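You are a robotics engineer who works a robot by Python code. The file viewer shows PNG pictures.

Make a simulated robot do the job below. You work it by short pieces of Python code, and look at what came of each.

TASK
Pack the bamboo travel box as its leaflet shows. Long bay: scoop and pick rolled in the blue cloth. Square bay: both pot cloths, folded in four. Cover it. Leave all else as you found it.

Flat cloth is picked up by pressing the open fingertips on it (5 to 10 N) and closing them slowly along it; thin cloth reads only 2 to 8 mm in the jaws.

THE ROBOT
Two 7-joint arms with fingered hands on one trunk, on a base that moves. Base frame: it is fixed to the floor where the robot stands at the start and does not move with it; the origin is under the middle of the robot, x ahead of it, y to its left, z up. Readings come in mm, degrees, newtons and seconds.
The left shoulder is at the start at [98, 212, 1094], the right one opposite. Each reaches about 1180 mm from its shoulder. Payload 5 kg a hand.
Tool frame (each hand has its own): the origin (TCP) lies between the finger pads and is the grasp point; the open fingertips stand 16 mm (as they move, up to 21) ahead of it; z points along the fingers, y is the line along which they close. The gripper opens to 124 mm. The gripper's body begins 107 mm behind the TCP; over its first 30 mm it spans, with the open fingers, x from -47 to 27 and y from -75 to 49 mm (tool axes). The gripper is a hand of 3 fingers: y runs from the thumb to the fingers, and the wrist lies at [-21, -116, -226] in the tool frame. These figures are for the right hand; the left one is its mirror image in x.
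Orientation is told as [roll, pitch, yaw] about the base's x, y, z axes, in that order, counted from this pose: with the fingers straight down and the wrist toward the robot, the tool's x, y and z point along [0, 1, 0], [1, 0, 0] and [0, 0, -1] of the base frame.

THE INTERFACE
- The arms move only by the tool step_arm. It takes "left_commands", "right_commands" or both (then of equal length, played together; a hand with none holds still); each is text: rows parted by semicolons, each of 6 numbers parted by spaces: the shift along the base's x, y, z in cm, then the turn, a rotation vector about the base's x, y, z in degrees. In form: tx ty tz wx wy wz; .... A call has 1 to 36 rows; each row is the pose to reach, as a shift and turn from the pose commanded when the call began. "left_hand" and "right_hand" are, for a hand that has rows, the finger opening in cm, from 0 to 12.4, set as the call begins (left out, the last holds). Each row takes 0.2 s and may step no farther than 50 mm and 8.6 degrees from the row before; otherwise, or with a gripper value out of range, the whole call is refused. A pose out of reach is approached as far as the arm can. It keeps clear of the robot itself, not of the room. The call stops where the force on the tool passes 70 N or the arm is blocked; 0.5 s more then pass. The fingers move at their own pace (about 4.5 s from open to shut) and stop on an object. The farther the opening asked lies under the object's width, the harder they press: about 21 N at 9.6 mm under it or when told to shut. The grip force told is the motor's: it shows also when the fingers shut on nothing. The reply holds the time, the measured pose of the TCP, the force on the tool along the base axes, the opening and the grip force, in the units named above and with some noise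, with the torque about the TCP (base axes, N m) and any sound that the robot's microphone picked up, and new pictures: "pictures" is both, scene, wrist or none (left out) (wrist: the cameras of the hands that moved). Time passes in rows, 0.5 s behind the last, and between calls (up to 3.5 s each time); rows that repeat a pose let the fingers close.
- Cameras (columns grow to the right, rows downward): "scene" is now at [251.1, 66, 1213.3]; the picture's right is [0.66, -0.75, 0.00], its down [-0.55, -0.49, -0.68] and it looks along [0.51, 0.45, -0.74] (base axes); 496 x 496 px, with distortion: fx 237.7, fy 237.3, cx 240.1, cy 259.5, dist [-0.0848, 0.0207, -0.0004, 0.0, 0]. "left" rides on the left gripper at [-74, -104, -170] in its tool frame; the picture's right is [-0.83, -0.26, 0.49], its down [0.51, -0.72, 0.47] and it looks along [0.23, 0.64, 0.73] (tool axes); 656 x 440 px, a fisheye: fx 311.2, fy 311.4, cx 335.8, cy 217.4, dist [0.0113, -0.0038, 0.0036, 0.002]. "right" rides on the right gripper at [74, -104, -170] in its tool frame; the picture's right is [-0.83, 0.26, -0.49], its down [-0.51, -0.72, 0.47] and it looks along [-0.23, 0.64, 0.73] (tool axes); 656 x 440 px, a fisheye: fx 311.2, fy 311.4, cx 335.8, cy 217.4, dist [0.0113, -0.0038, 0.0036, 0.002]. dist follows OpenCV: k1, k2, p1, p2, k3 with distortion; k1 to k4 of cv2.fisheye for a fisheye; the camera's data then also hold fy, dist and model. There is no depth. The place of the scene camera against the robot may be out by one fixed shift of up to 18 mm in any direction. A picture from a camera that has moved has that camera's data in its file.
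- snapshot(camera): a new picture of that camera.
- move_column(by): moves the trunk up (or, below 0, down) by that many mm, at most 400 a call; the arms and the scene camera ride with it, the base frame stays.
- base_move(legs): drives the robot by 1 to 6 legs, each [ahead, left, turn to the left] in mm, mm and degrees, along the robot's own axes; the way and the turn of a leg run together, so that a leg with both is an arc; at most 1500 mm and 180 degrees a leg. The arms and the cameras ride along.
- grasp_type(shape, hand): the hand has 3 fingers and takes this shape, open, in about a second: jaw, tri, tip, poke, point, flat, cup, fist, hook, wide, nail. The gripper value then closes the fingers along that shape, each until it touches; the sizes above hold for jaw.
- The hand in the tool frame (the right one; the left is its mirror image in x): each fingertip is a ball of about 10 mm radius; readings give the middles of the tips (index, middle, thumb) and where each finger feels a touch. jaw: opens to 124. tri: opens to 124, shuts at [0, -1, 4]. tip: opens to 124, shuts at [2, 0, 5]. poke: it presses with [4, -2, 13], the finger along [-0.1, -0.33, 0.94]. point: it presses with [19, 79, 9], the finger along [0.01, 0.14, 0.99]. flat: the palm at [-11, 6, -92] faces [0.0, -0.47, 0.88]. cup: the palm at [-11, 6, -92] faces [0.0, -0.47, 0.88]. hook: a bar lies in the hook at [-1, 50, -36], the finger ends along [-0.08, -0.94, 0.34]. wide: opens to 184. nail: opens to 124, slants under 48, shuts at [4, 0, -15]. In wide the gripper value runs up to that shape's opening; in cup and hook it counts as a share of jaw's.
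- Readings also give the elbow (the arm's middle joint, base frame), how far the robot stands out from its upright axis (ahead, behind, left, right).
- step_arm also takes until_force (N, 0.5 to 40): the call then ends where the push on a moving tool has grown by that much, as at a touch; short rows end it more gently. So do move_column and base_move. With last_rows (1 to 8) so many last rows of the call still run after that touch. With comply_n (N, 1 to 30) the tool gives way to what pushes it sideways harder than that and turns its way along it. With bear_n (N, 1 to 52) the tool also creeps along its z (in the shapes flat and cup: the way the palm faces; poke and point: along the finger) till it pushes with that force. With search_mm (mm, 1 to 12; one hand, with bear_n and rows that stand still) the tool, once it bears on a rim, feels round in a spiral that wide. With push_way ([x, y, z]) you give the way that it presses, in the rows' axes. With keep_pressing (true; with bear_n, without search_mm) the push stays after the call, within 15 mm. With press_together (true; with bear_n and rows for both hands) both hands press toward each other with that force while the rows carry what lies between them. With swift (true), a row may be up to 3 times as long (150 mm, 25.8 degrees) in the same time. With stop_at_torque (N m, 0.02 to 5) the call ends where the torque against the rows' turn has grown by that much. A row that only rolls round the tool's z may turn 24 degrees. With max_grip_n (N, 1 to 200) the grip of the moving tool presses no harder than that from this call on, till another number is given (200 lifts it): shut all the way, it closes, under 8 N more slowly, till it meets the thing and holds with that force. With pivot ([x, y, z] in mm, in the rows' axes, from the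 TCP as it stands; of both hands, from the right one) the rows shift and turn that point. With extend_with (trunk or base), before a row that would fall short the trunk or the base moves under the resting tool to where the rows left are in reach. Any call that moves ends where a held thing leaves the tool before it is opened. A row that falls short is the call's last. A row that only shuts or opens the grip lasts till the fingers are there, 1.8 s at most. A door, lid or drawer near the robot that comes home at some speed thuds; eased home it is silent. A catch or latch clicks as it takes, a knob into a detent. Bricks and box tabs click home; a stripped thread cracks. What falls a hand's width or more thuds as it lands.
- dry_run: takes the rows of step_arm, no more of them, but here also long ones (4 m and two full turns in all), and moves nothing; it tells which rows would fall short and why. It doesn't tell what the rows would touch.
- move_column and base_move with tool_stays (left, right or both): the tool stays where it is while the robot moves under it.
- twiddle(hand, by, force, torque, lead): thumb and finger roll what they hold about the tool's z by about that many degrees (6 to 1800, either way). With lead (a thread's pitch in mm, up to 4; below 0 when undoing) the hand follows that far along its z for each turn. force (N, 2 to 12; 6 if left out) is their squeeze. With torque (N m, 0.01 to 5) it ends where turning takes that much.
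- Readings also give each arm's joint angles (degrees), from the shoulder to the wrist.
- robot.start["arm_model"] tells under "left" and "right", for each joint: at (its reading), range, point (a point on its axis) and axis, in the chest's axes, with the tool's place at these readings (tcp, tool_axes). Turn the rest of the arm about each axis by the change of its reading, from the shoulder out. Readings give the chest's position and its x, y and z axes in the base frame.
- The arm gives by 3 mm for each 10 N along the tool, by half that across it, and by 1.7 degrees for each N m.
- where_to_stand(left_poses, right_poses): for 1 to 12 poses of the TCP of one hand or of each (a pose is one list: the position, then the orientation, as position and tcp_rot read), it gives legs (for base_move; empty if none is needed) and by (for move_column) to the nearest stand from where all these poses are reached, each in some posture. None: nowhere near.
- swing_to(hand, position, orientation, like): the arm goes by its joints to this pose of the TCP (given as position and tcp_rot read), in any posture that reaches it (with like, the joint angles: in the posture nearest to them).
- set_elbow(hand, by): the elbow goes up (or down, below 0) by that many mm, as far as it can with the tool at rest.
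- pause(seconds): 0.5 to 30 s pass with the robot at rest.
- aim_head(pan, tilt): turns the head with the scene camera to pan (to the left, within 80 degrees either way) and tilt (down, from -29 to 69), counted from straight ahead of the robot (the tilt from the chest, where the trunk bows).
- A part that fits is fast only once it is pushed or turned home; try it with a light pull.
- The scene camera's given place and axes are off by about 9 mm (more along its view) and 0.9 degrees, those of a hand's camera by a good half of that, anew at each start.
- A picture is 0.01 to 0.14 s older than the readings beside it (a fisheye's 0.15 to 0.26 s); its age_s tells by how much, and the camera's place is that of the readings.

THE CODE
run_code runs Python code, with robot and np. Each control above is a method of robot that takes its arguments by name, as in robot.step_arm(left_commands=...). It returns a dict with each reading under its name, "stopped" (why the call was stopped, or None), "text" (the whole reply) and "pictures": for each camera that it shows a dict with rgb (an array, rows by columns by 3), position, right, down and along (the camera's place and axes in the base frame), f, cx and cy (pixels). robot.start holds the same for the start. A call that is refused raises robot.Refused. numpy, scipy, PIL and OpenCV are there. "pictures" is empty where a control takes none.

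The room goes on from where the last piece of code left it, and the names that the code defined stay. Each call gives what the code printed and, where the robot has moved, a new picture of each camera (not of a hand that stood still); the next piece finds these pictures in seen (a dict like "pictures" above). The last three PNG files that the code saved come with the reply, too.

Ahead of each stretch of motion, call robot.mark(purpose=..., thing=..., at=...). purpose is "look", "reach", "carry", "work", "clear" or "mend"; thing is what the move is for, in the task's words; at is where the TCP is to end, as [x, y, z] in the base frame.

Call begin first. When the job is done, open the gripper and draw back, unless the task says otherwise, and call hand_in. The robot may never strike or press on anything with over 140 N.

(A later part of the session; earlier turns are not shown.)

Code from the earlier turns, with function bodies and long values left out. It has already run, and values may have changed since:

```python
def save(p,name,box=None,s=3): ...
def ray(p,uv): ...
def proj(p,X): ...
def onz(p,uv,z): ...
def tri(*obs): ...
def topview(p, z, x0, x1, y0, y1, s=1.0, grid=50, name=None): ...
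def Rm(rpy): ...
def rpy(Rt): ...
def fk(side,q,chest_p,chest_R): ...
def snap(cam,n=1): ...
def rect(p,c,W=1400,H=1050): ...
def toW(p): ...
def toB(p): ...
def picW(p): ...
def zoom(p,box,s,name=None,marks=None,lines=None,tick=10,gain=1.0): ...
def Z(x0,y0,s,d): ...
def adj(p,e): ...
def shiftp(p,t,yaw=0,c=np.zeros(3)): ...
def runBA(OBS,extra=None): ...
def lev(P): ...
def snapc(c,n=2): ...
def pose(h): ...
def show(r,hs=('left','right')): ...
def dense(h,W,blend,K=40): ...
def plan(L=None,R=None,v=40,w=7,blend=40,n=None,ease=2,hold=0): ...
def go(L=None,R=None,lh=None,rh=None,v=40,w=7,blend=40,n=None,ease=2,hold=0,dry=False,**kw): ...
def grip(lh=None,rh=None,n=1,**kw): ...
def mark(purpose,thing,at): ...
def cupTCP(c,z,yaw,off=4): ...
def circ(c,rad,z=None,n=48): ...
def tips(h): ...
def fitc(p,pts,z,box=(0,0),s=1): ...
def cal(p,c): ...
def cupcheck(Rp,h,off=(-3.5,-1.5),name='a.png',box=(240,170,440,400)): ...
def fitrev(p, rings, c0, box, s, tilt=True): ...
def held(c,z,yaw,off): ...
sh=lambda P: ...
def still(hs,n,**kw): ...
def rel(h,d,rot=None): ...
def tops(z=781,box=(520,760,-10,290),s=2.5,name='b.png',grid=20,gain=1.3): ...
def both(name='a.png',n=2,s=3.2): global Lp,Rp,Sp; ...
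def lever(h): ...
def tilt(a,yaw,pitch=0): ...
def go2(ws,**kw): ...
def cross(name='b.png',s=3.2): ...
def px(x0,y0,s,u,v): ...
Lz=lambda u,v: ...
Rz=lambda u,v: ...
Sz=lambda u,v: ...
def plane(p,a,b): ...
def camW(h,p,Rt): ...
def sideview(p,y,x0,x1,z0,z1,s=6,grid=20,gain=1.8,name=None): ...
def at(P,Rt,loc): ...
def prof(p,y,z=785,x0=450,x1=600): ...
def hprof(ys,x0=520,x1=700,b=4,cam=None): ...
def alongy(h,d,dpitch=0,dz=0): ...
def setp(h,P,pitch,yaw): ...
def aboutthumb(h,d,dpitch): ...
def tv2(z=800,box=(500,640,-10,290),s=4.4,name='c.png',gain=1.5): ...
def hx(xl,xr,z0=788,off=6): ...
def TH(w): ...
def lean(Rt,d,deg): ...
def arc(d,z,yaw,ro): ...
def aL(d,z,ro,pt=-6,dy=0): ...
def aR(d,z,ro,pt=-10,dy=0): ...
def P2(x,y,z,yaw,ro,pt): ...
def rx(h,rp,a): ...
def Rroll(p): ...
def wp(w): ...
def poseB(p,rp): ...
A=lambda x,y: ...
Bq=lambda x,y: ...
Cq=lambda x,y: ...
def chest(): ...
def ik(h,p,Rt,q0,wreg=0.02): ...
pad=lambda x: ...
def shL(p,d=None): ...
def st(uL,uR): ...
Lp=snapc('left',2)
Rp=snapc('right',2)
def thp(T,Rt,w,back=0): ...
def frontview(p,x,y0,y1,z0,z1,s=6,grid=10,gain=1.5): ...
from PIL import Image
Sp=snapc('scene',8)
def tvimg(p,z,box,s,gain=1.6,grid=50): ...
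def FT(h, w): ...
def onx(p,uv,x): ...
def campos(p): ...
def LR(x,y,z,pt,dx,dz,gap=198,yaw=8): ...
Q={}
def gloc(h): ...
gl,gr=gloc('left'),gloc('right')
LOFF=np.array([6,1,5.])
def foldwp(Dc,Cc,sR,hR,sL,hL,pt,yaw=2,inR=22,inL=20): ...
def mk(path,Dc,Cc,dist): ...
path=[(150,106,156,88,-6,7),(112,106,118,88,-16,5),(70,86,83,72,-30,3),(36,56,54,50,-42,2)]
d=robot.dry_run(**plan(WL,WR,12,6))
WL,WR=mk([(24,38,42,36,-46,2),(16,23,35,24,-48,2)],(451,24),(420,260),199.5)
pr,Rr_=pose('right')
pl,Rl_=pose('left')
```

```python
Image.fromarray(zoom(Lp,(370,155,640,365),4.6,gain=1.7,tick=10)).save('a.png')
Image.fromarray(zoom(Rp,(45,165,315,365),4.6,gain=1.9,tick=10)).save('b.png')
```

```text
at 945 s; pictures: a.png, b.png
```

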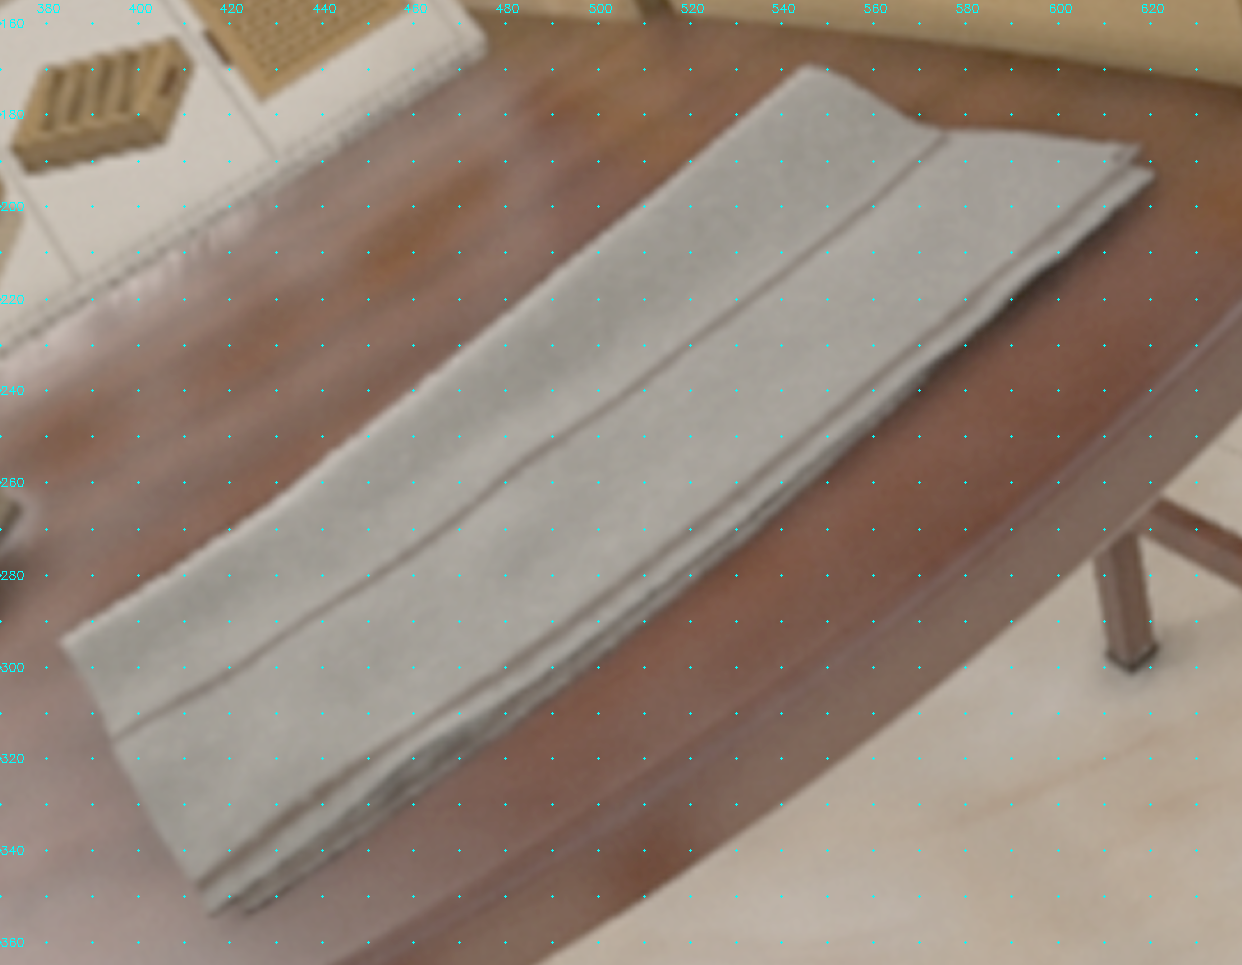

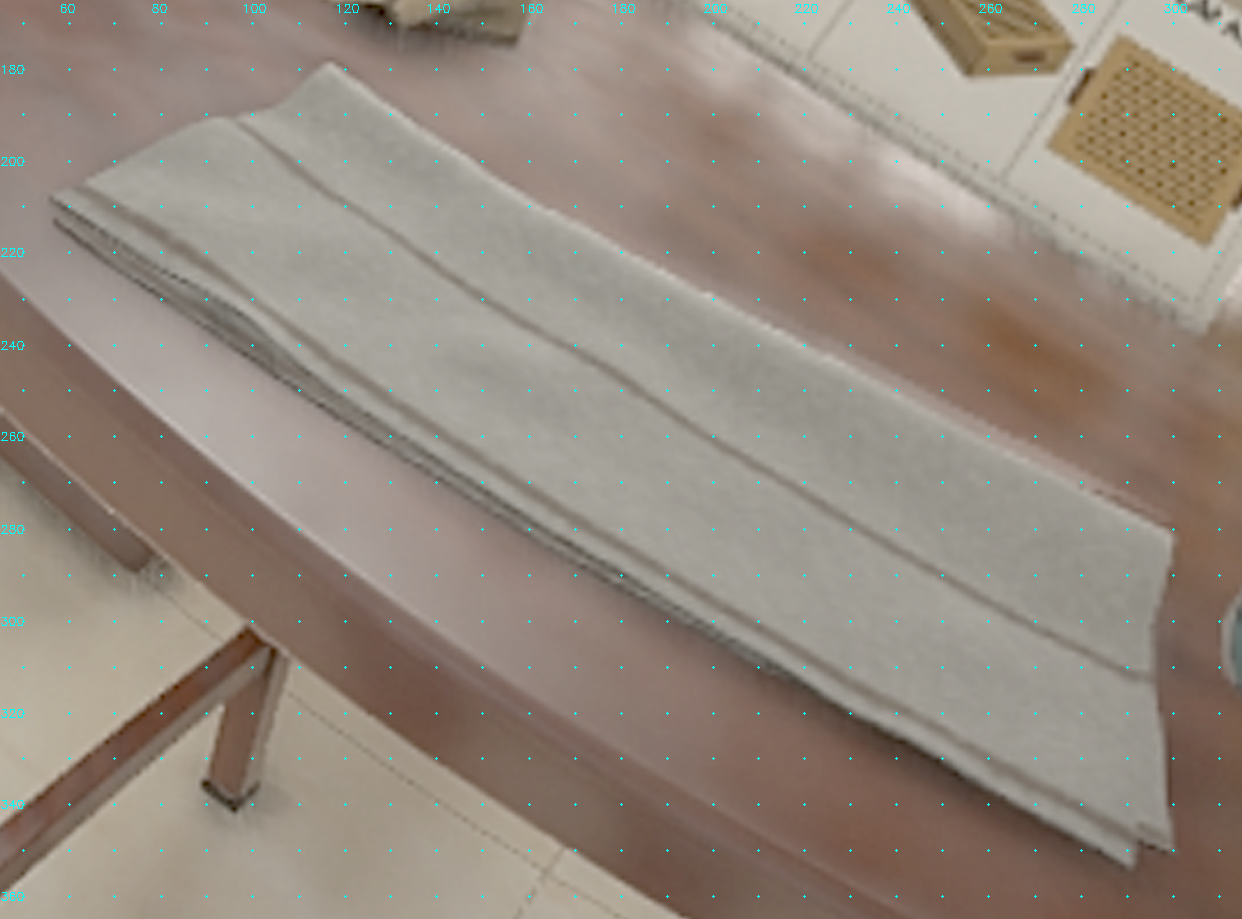

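```python
pts={'topNL':((415,354),(56,208)),'botNL':((423,354),(56.5,213.5)),'topNR':((621,193),(291.5,353.5)),'botNR':((618,187),(300,350)),
 'sL':((394.5,316.5),(94,190.5)),'sR':((576,184),(296.5,313)),'FL':((383,294.5),(117,178.5)),'FR':((546.5,169.5),(300,281))}
for k,(a,b) in pts.items():
    Q[k],e=st(a,b); print(k,Q[k],e)
```

```text
topNL [425.5 269.2 780.3] [0.9 0.9]
botNL [421.3 263.2 779.6] [1.1 1.1]
topNR [452.8  24.1 774.5] [1.8 1.8]
botNR [464.   15.9 774.7] [1.7 1.7]
sL [490.5 278.1 782.6] [0.9 0.9]
sR [529.6  23.4 773.5] [1. 1.]
FL [536.8 283.6 788.1] [0.3 0.3]
FR [567.4  33.5 794.6] [1.1 1.1]
at 945 s; pictures: none, as the robot has not moved
```

```python
Rp2=Rm([0,-1,96])
WR=[[455,95,885,0,-22,45],[497,152,850,0,-3,92],(np.array([499,154,815.]),Rp2)]
d=robot.dry_run(**plan(None,WR,30,7.5)); print(d['text'][:100])
mark('reach','grey pot cloth',[499,154,800])
r=go(R=WR,rh=64,v=30,w=7.5)
print(tips('right'))
both('a.png',3)
Image.fromarray(np.hstack([Lp['rgb'],Rp['rgb']])).save('a.png')
def marks_on(p,pts): return [tuple(proj(p,np.array(q,float))) for q in pts]
tr=tips('right'); tr[:,2]=782
Image.fromarray(tvimg(Sp,782,(380,660,0,340),3.2,grid=20,gain=1.5)).save('b.png')
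Image.fromarray(tvimg(Rp,782,(380,660,0,340),3.2,grid=20,gain=1.5)).save('c.png')
```

```text
every row is in reach
right fingertips at the last pose, as now bent (base frame): [[893.0, 795.0, 8
R p [498.3 153.5 815.1] rpy [ 0.1 -1.  95.9] F [ 0.5  0.5 -0.3] T [-6.  9.  8.] w 61.6 g 0.1 elb [ 250. -276. 1176.]
t 948.5 stopped: None ["right joints allow a turn about the tool's z of: [200.0, -140.0]"]
[[485.3 193.  811.3]
 [509.2 196.6 810.9]
 [502.9 111.1 809.9]]
at 949 s; pictures: scene, right, a.png, b.png, c.png
```

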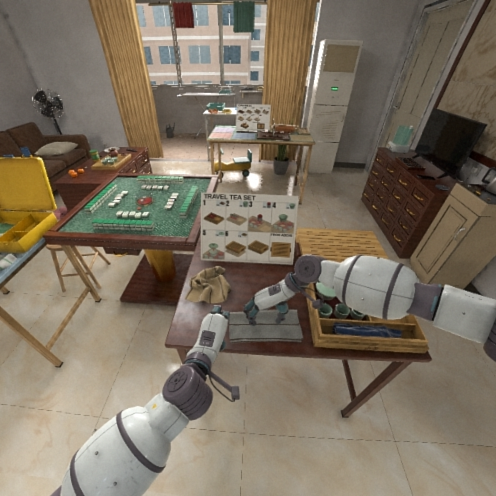

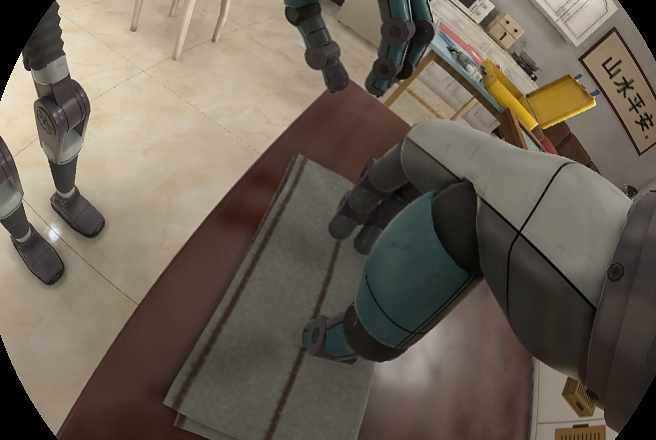

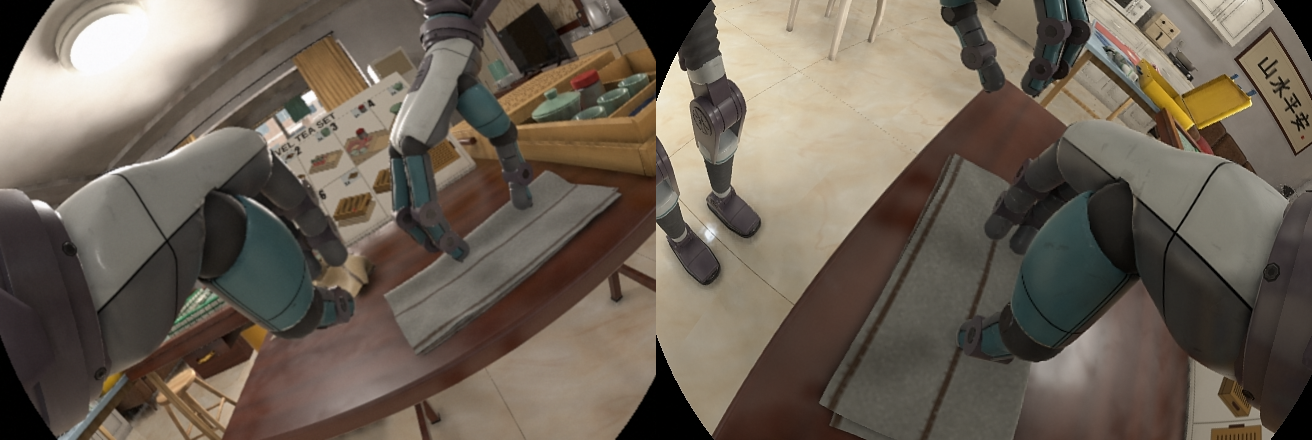

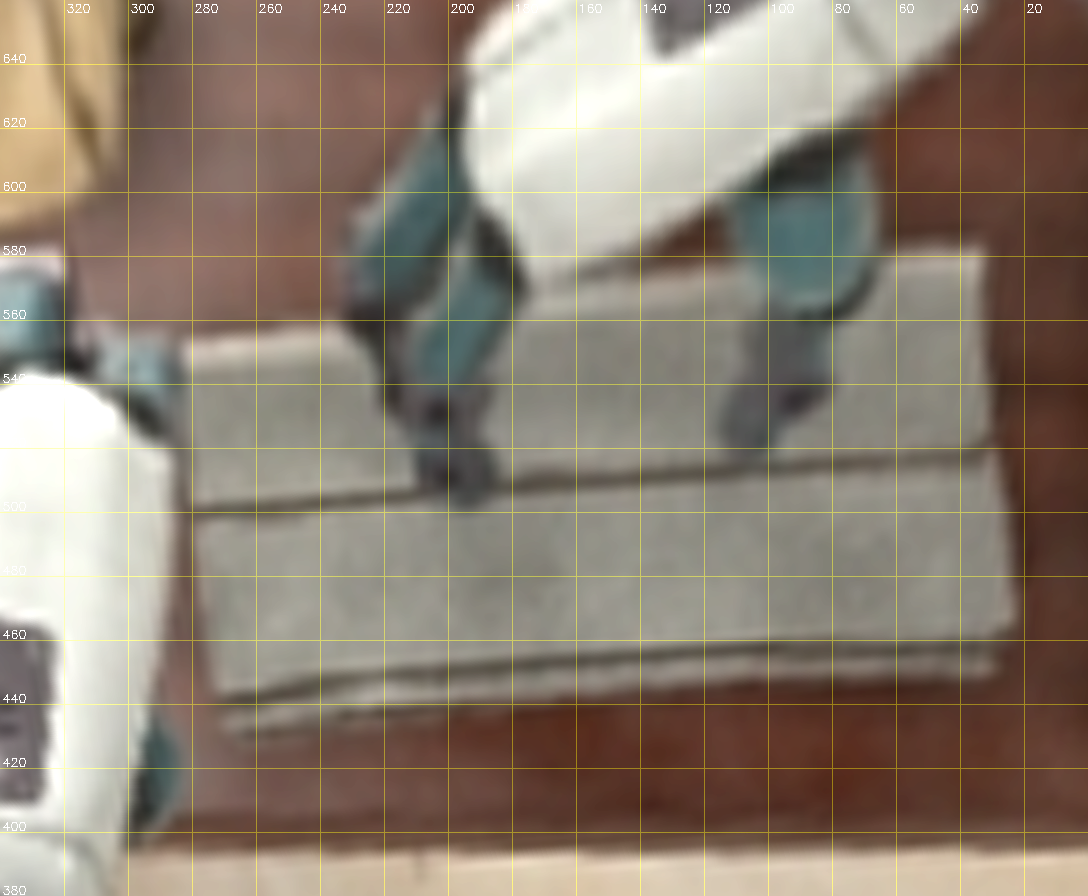

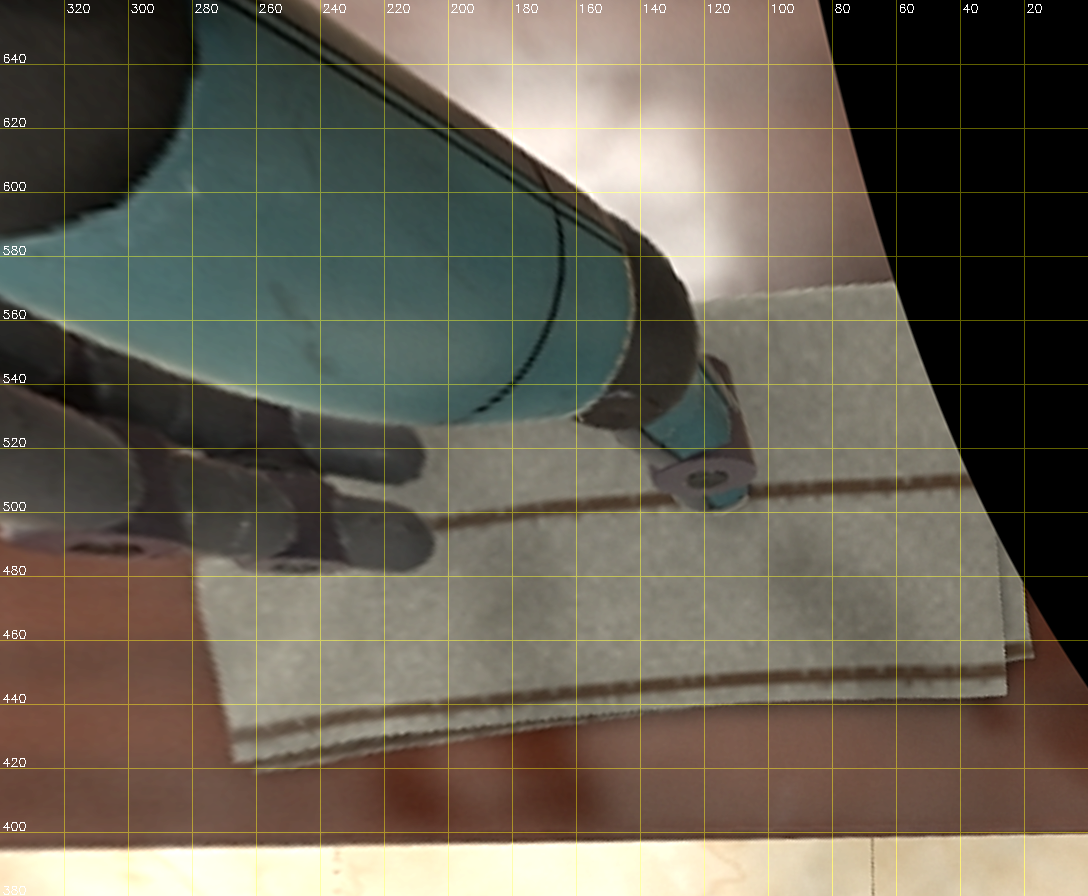

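```python
mark('work','grey pot cloth',[502,152,797])
r=go(R=[(np.array([502,152.3,800.]),Rp2)],n=3,ease=1)
r=still(['right'],4,bear_n=9)
print(tips('right'))
Image.fromarray(zoom(snapc('left',2),(370,140,640,365),4.6,gain=1.7,tick=0)).save('a.png')
```

```text
R p [502.4 152.9 799.8] rpy [ 0.1 -1.1 95.8] F [ 0.5  0.2 -0.3] T [-2.  8.  7.] w 61.6 g 0.0 elb [ 249. -270. 1167.]
t 949.5 stopped: None ["right joints allow a turn about the tool's z of: [160.0, -140.0]"]
R p [502.4 152.6 794.6] rpy [ 0.  -0.5 95.8] F [-0.6 -0.2 11.1] T [-37.   5.   3.] w 63.9 g 0.0 elb [ 250. -267. 1165.]
t 950.6 stopped: None ["right joints allow a turn about the tool's z of: [160.0, -140.0]"]
[[489.5 192.  790.5]
 [513.3 195.5 790.1]
 [506.5 110.4 790.6]]
at 951 s; pictures: scene, right, a.png
```

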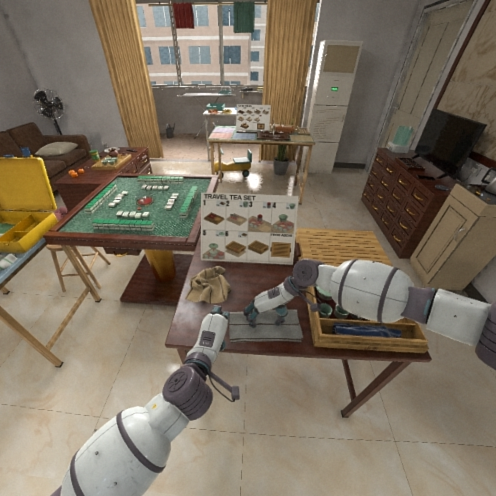

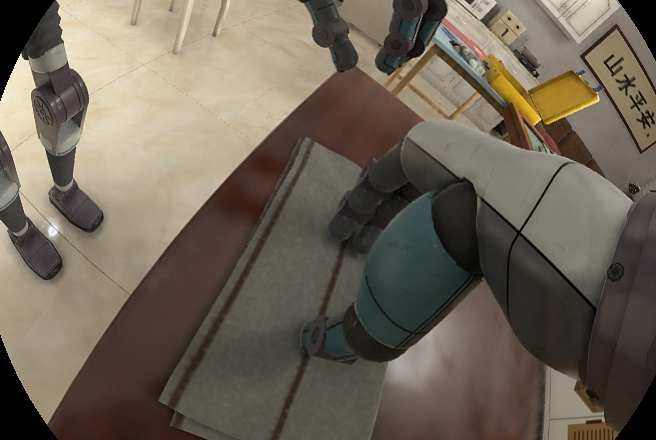

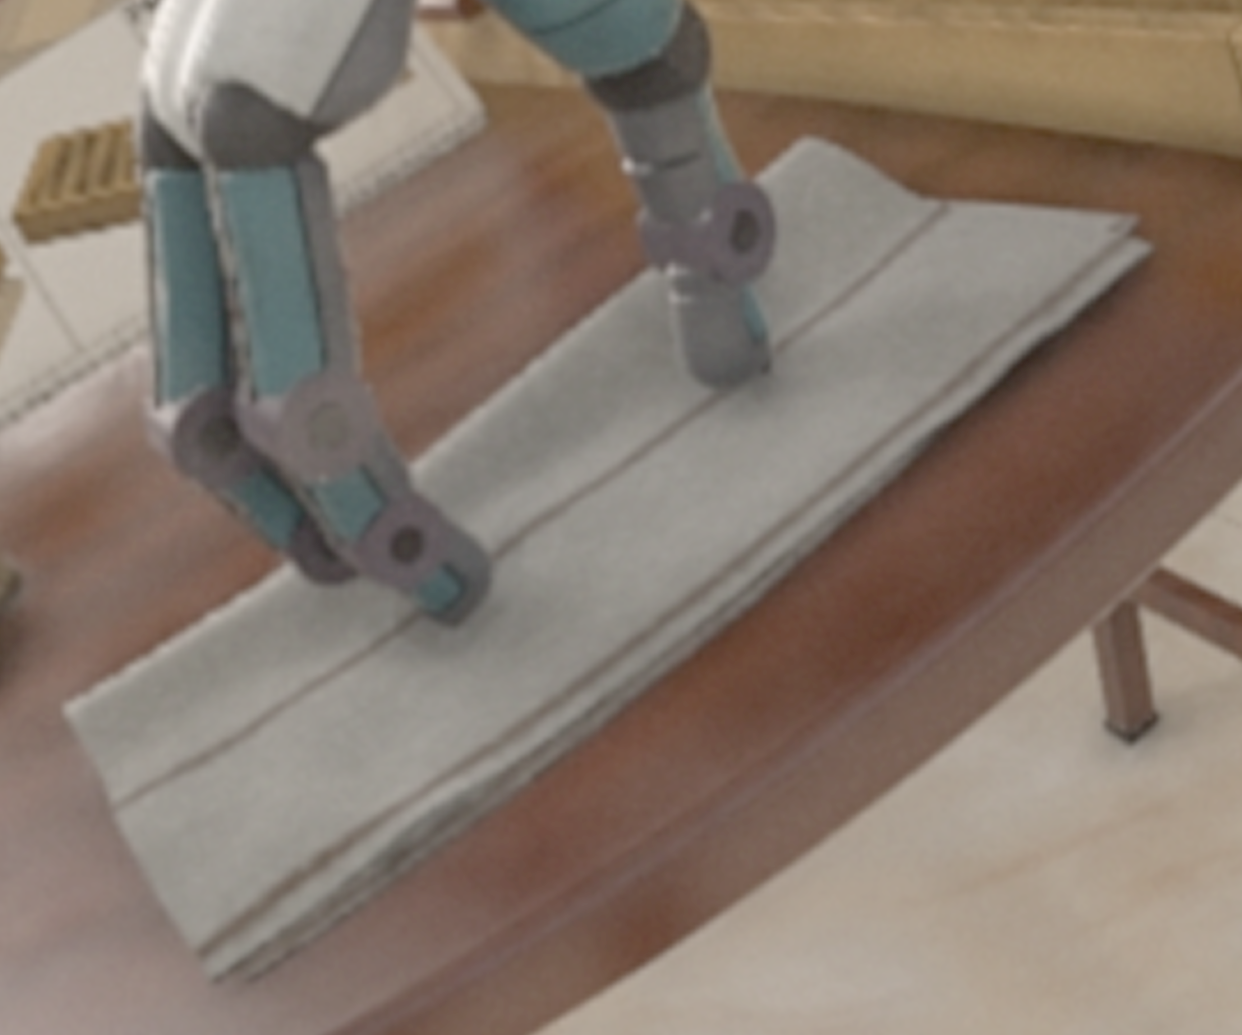

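```python
r=still(['right'],6,bear_n=9,rh=28)
print(tips('right'))
Image.fromarray(zoom(snapc('left',2),(370,140,640,365),4.6,gain=1.7,tick=0)).save('a.png')
```

```text
R p [502.7 154.3 793.4] rpy [-0.1 -0.8 95.8] F [-0.8  1.6 10.4] T [-10.   8.   5.] w 15.0 g 0.9 elb [ 249. -267. 1163.]
t 953.1 stopped: None ["right joints allow a turn about the tool's z of: [160.0, -140.0]"]
[[493.3 163.  789.4]
 [515.7 168.9 789.7]
 [503.5 137.  791.3]]
at 953 s; pictures: scene, right, a.png
```

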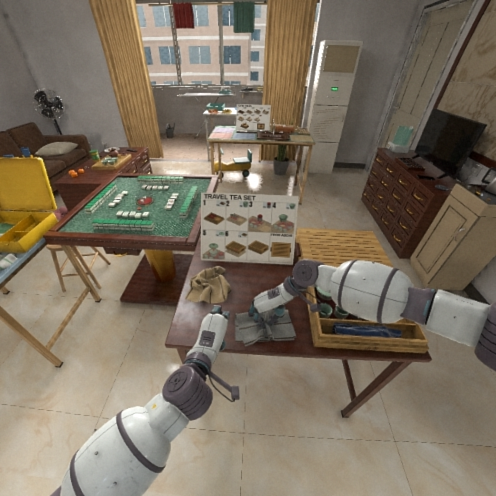

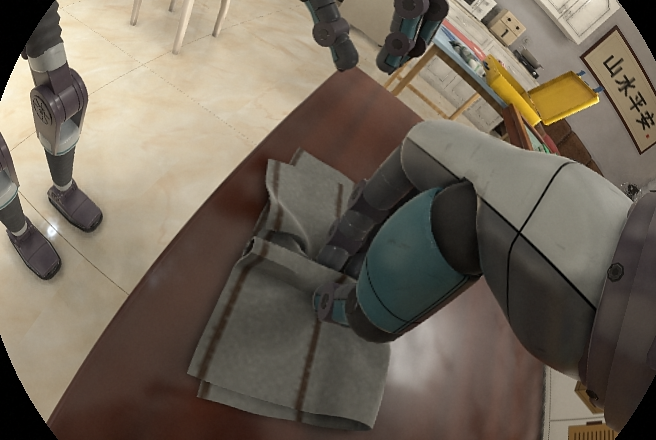

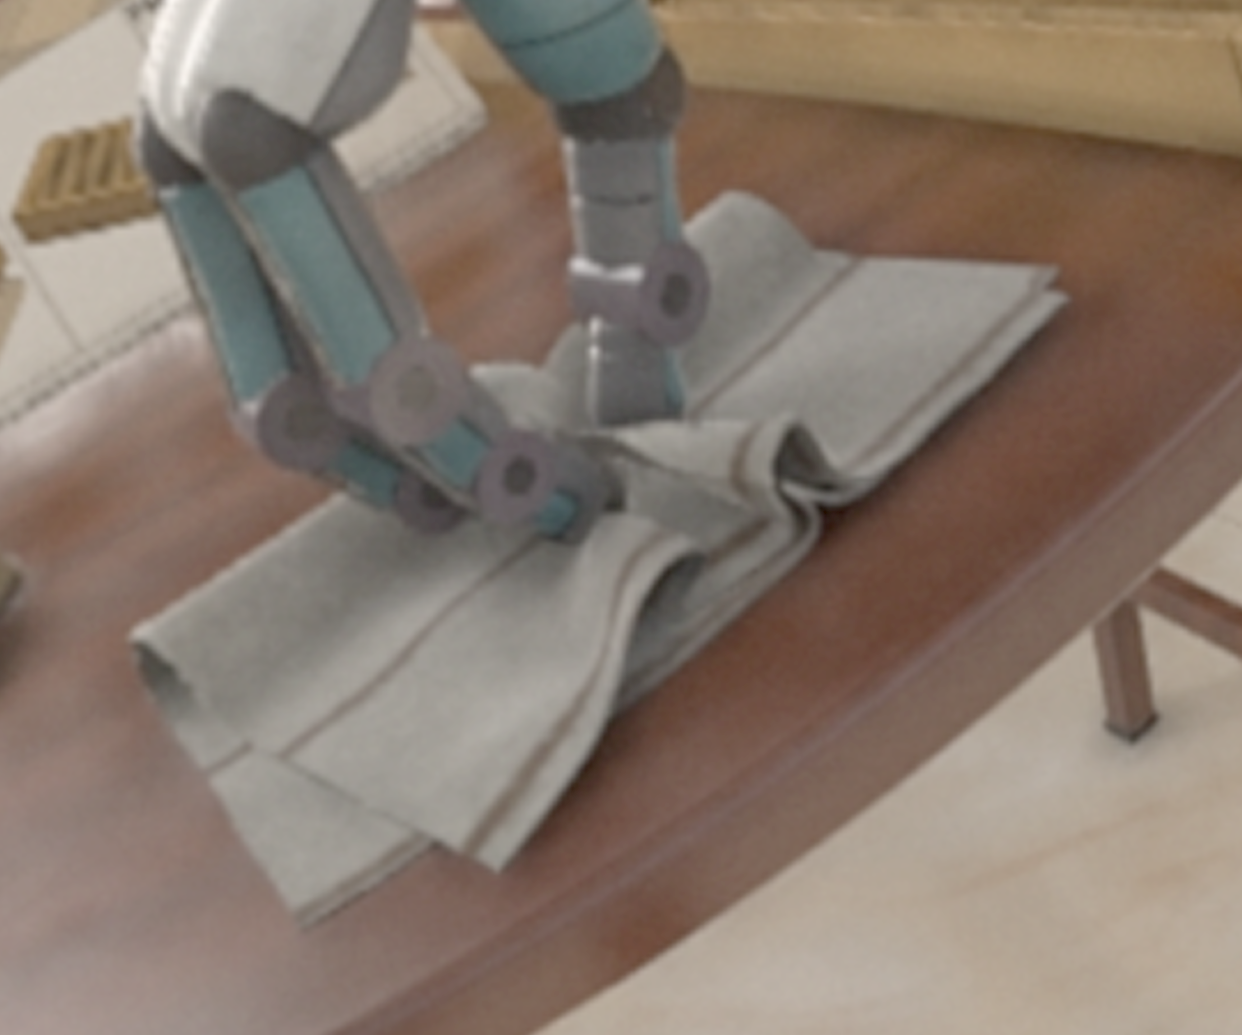

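```python
both('a.png',3)
Image.fromarray(zoom(Rp,(175,130,415,440),3.6,gain=1.9,tick=0)).save('a.png')
Image.fromarray(tvimg(Sp,784,(400,620,20,290),4,grid=20,gain=1.5)).save('b.png')
Image.fromarray(tvimg(Rp,784,(400,620,20,290),4,grid=20,gain=1.5)).save('c.png')
```

```text
at 953 s; pictures: a.png, b.png, c.png
```

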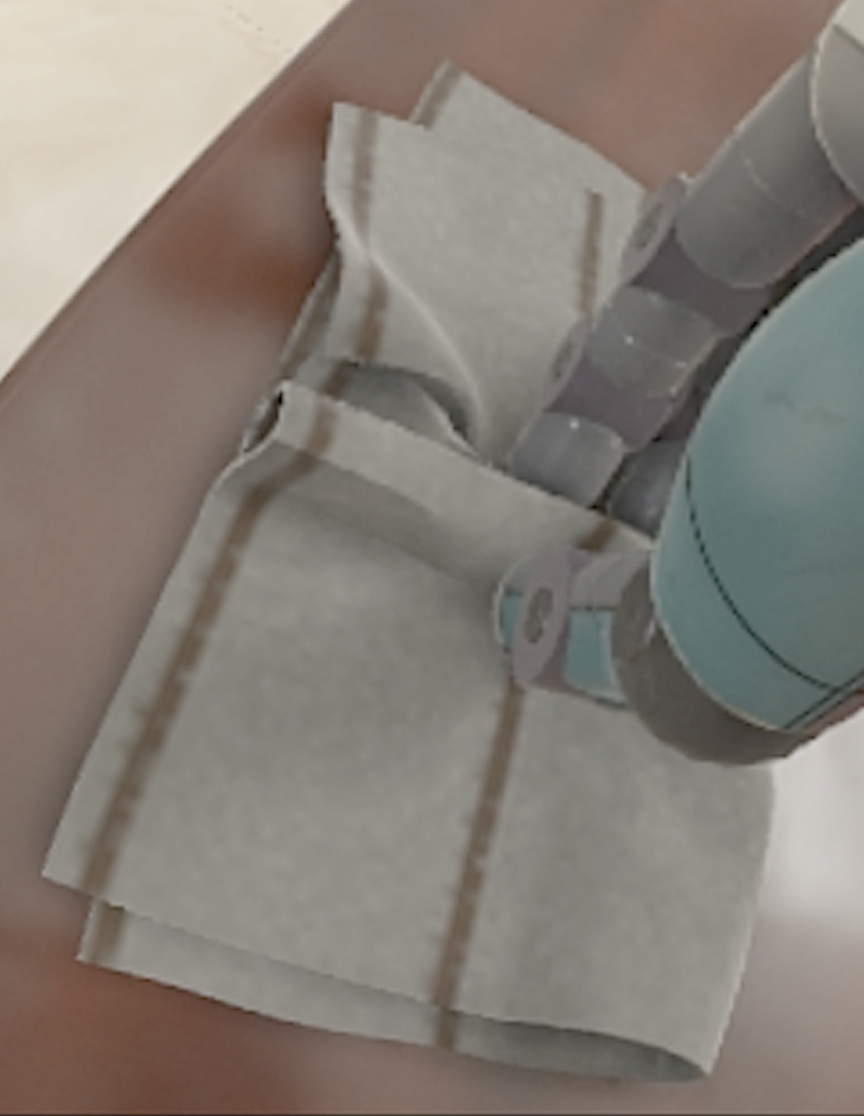

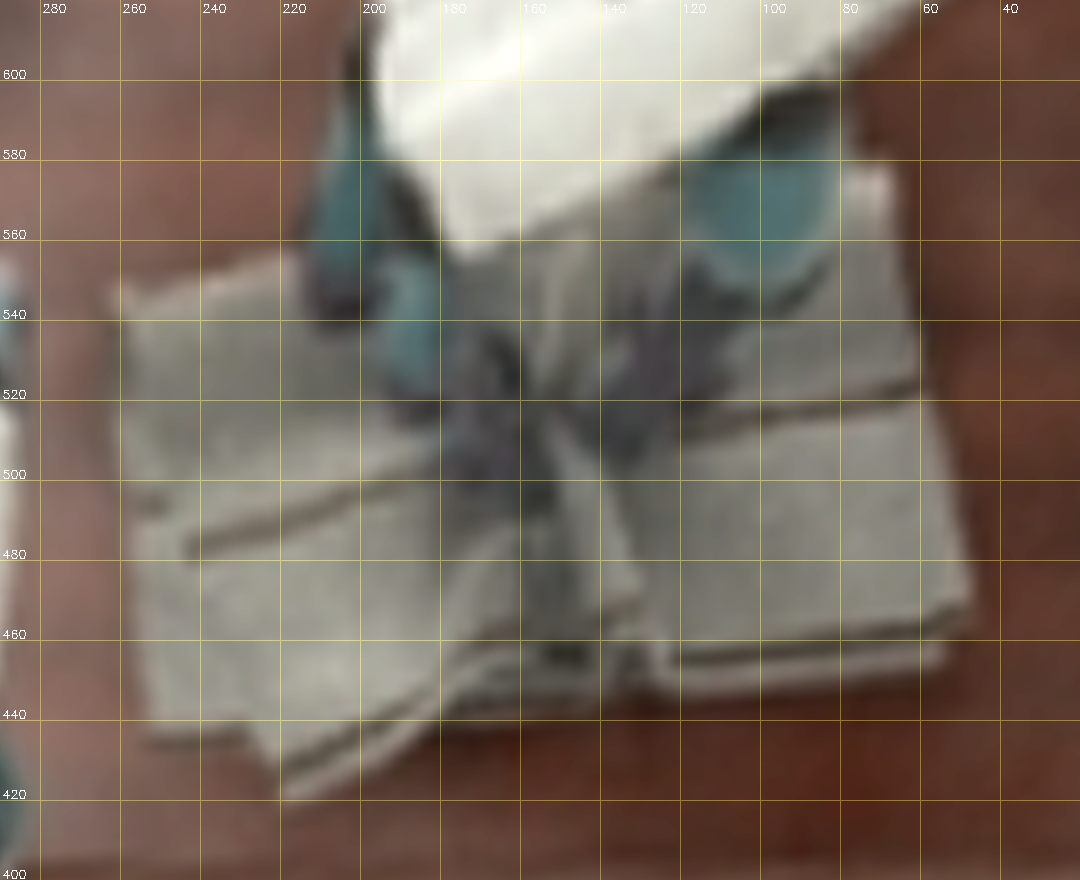

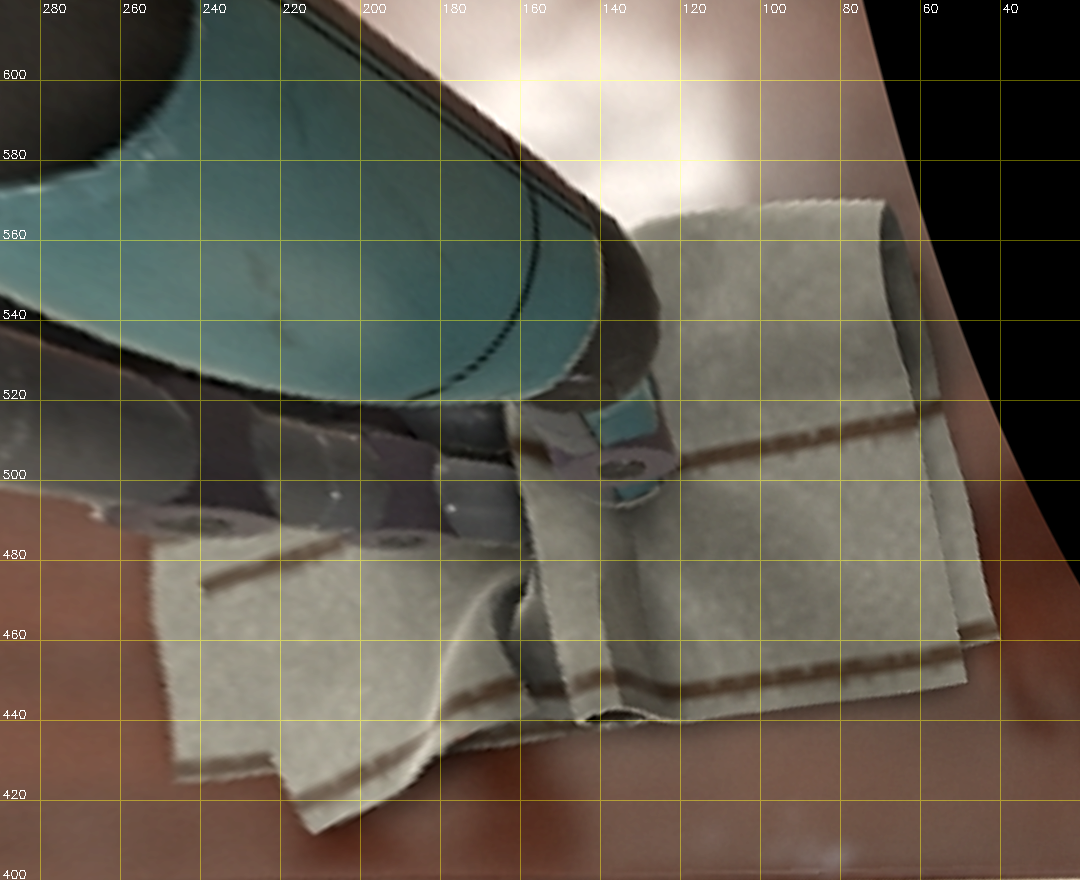

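```python
r=still(['right'],4,bear_n=6,rh=0,max_grip_n=16)
print(tips('right'))
p0,R1=pose('right')
mark('carry','grey pot cloth',p0+[0,0,135])
r=go(R=[(p0+[0,0,135],Rp2)],v=16,ease=2,hold=2)
both('a.png',1)
Image.fromarray(np.hstack([Lp['rgb'],Rp['rgb']])).save('a.png')
Image.fromarray(zoom(Sp,(215,265,315,355),9,gain=1.5,tick=0)).save('c.png')
```

```text
R p [503.2 153.1 794.1] rpy [-0.1 -0.8 95.8] F [-0.6  0.6  6.4] T [-7.  9.  5.] w 2.4 g 16.6 elb [ 249. -268. 1163.]
t 954.7 stopped: None ["right joints allow a turn about the tool's z of: [160.0, -140.0]"]
[[493.1 157.2 790.1]
 [518.8 159.1 789.8]
 [504.6 137.6 790.1]]
R p [503.1 152.2 926. ] rpy [-0.1 -1.2 96.3] F [ 0.5  0.1 -0.5] T [ 0. 10.  8.] w 0.0 g 15.7 elb [ 256. -300. 1223.]
t 957.4 stopped: None ["right joints allow a turn about the tool's z of: [190.0, -140.0]"]
at 958 s; pictures: scene, right, a.png, c.png
```

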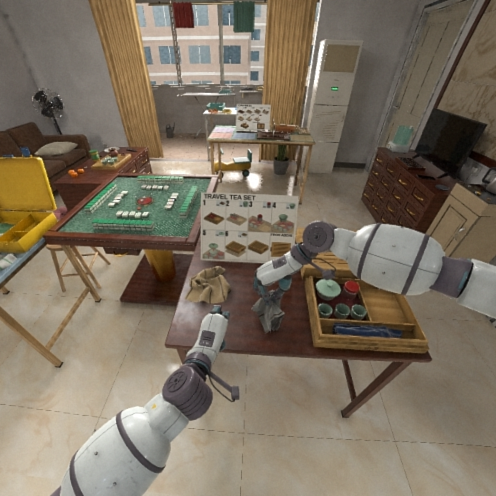

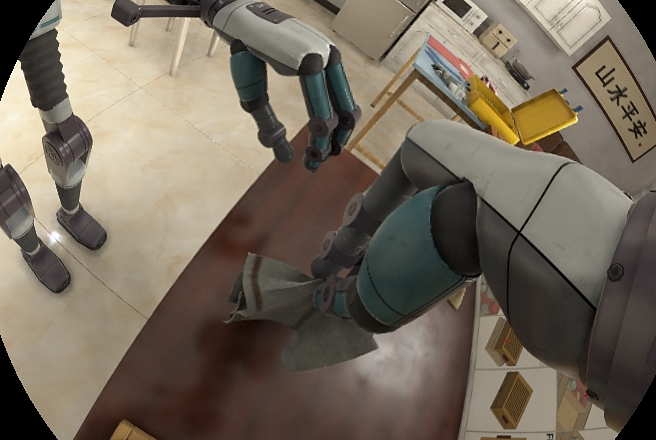

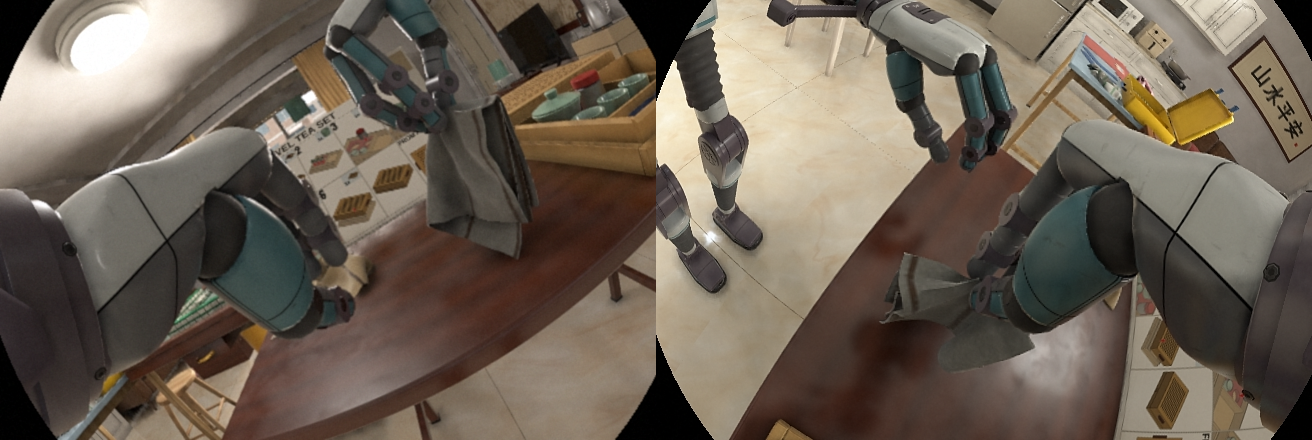

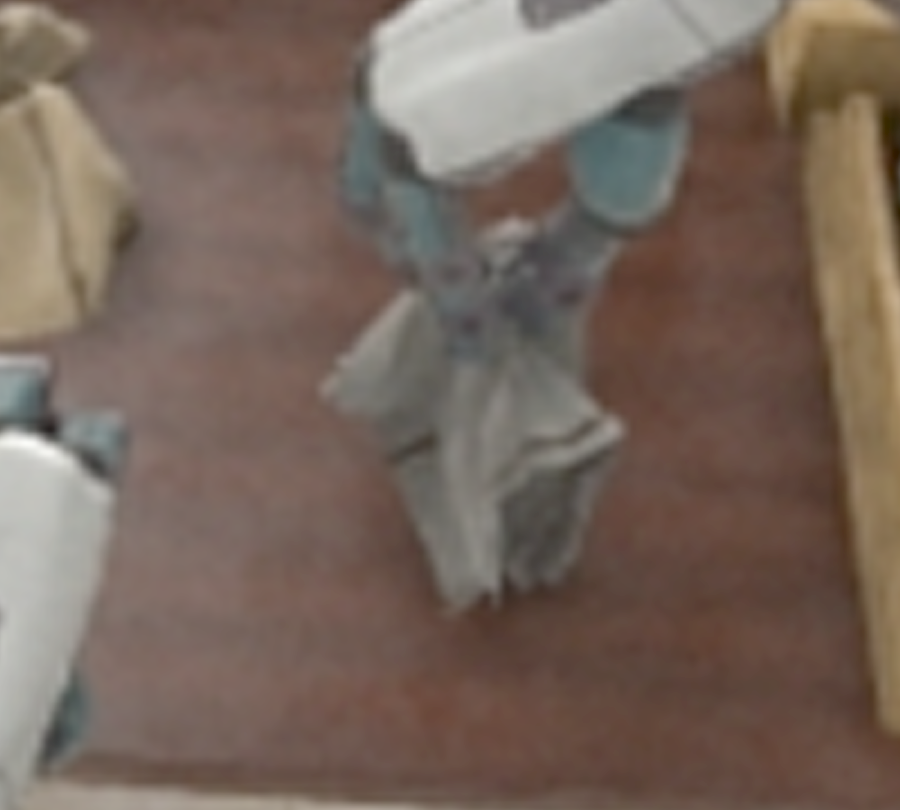

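```python
both('a.png',2)
Image.fromarray(zoom(Lp,(390,70,560,275),5.2,gain=1.9,tick=10)).save('a.png')
Image.fromarray(zoom(Rp,(205,230,400,390),6,gain=2.3,tick=10)).save('b.png')
```

```text
at 958 s; pictures: a.png, b.png
```

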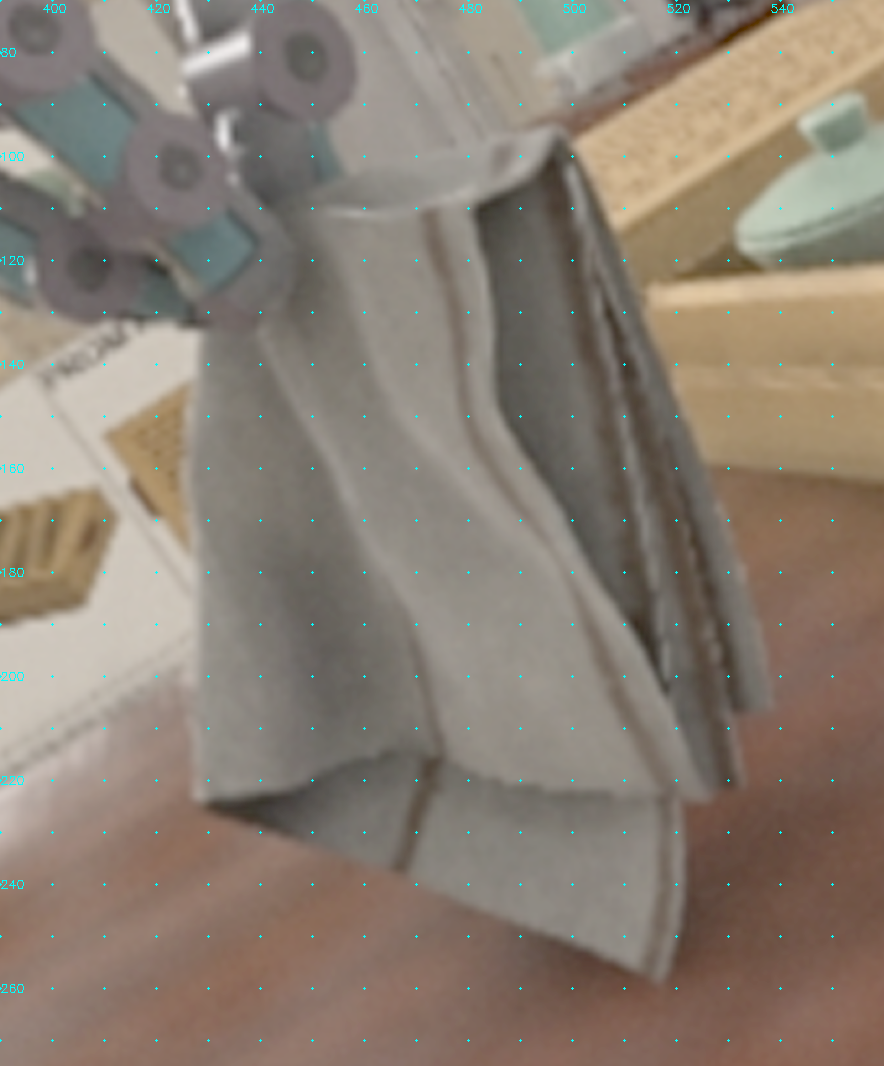

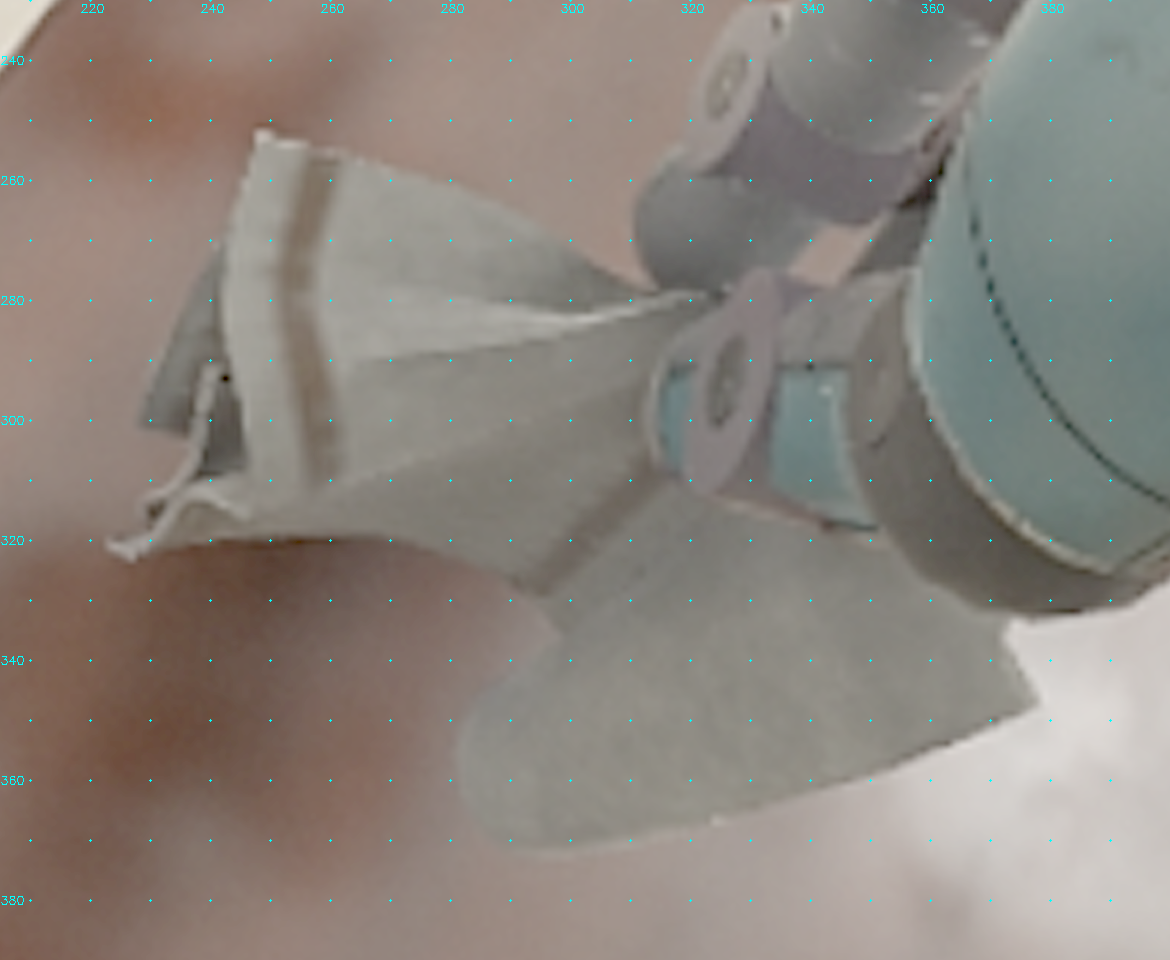

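```python
print(onx(Lp,(518,259),455),onx(Lp,(524,224),445),onx(Lp,(538,207),450))
WR=[[520,60,975,0,-1,95],[560,-250,985,0,-1,92],[600,-440,975,0,-1,90],[609,-478,925,0,-1,90],[609,-470,880,0,-1,90]]
d=robot.dry_run(**plan(None,WR,28,7)); print(d['text'][:100])
mark('carry','grey pot cloth',[609,-470,880])
r=go(R=WR,v=28,ease=3,hold=1)
both('a.png',1)
Image.fromarray(zoom(Sp,(330,250,490,380),7,gain=1.5,tick=0)).save('c.png')
Image.fromarray(zoom(Rp,(140,60,500,440),2.8,gain=1.8,tick=10)).save('a.png')
```

```text
[455.  159.3 797.6] [445.  146.5 827.3] [450.  127.1 829.7]
right hand would fall short: row 24, 25, 26, 27, 28 (row 24: the arm is stretched; short by 17.0 mm 
R p [ 600.1 -441.   964.4] rpy [ 0.  -0.5 89.7] F [ 0.3  0.3 -0.5] T [-2.  6.  6.] w 0.0 g 15.8 elb [ 281. -289. 1277.]
t 963.8 stopped: None ['right hand out of reach, approached as far as the arm can: row 24 (row 24: the arm is stretched; short by 3.0 mm and 0.0 degrees)', "right joints allow a turn about the tool's z of: [0.0, 0.0]"]
at 964 s; pictures: scene, right, c.png, a.png
```

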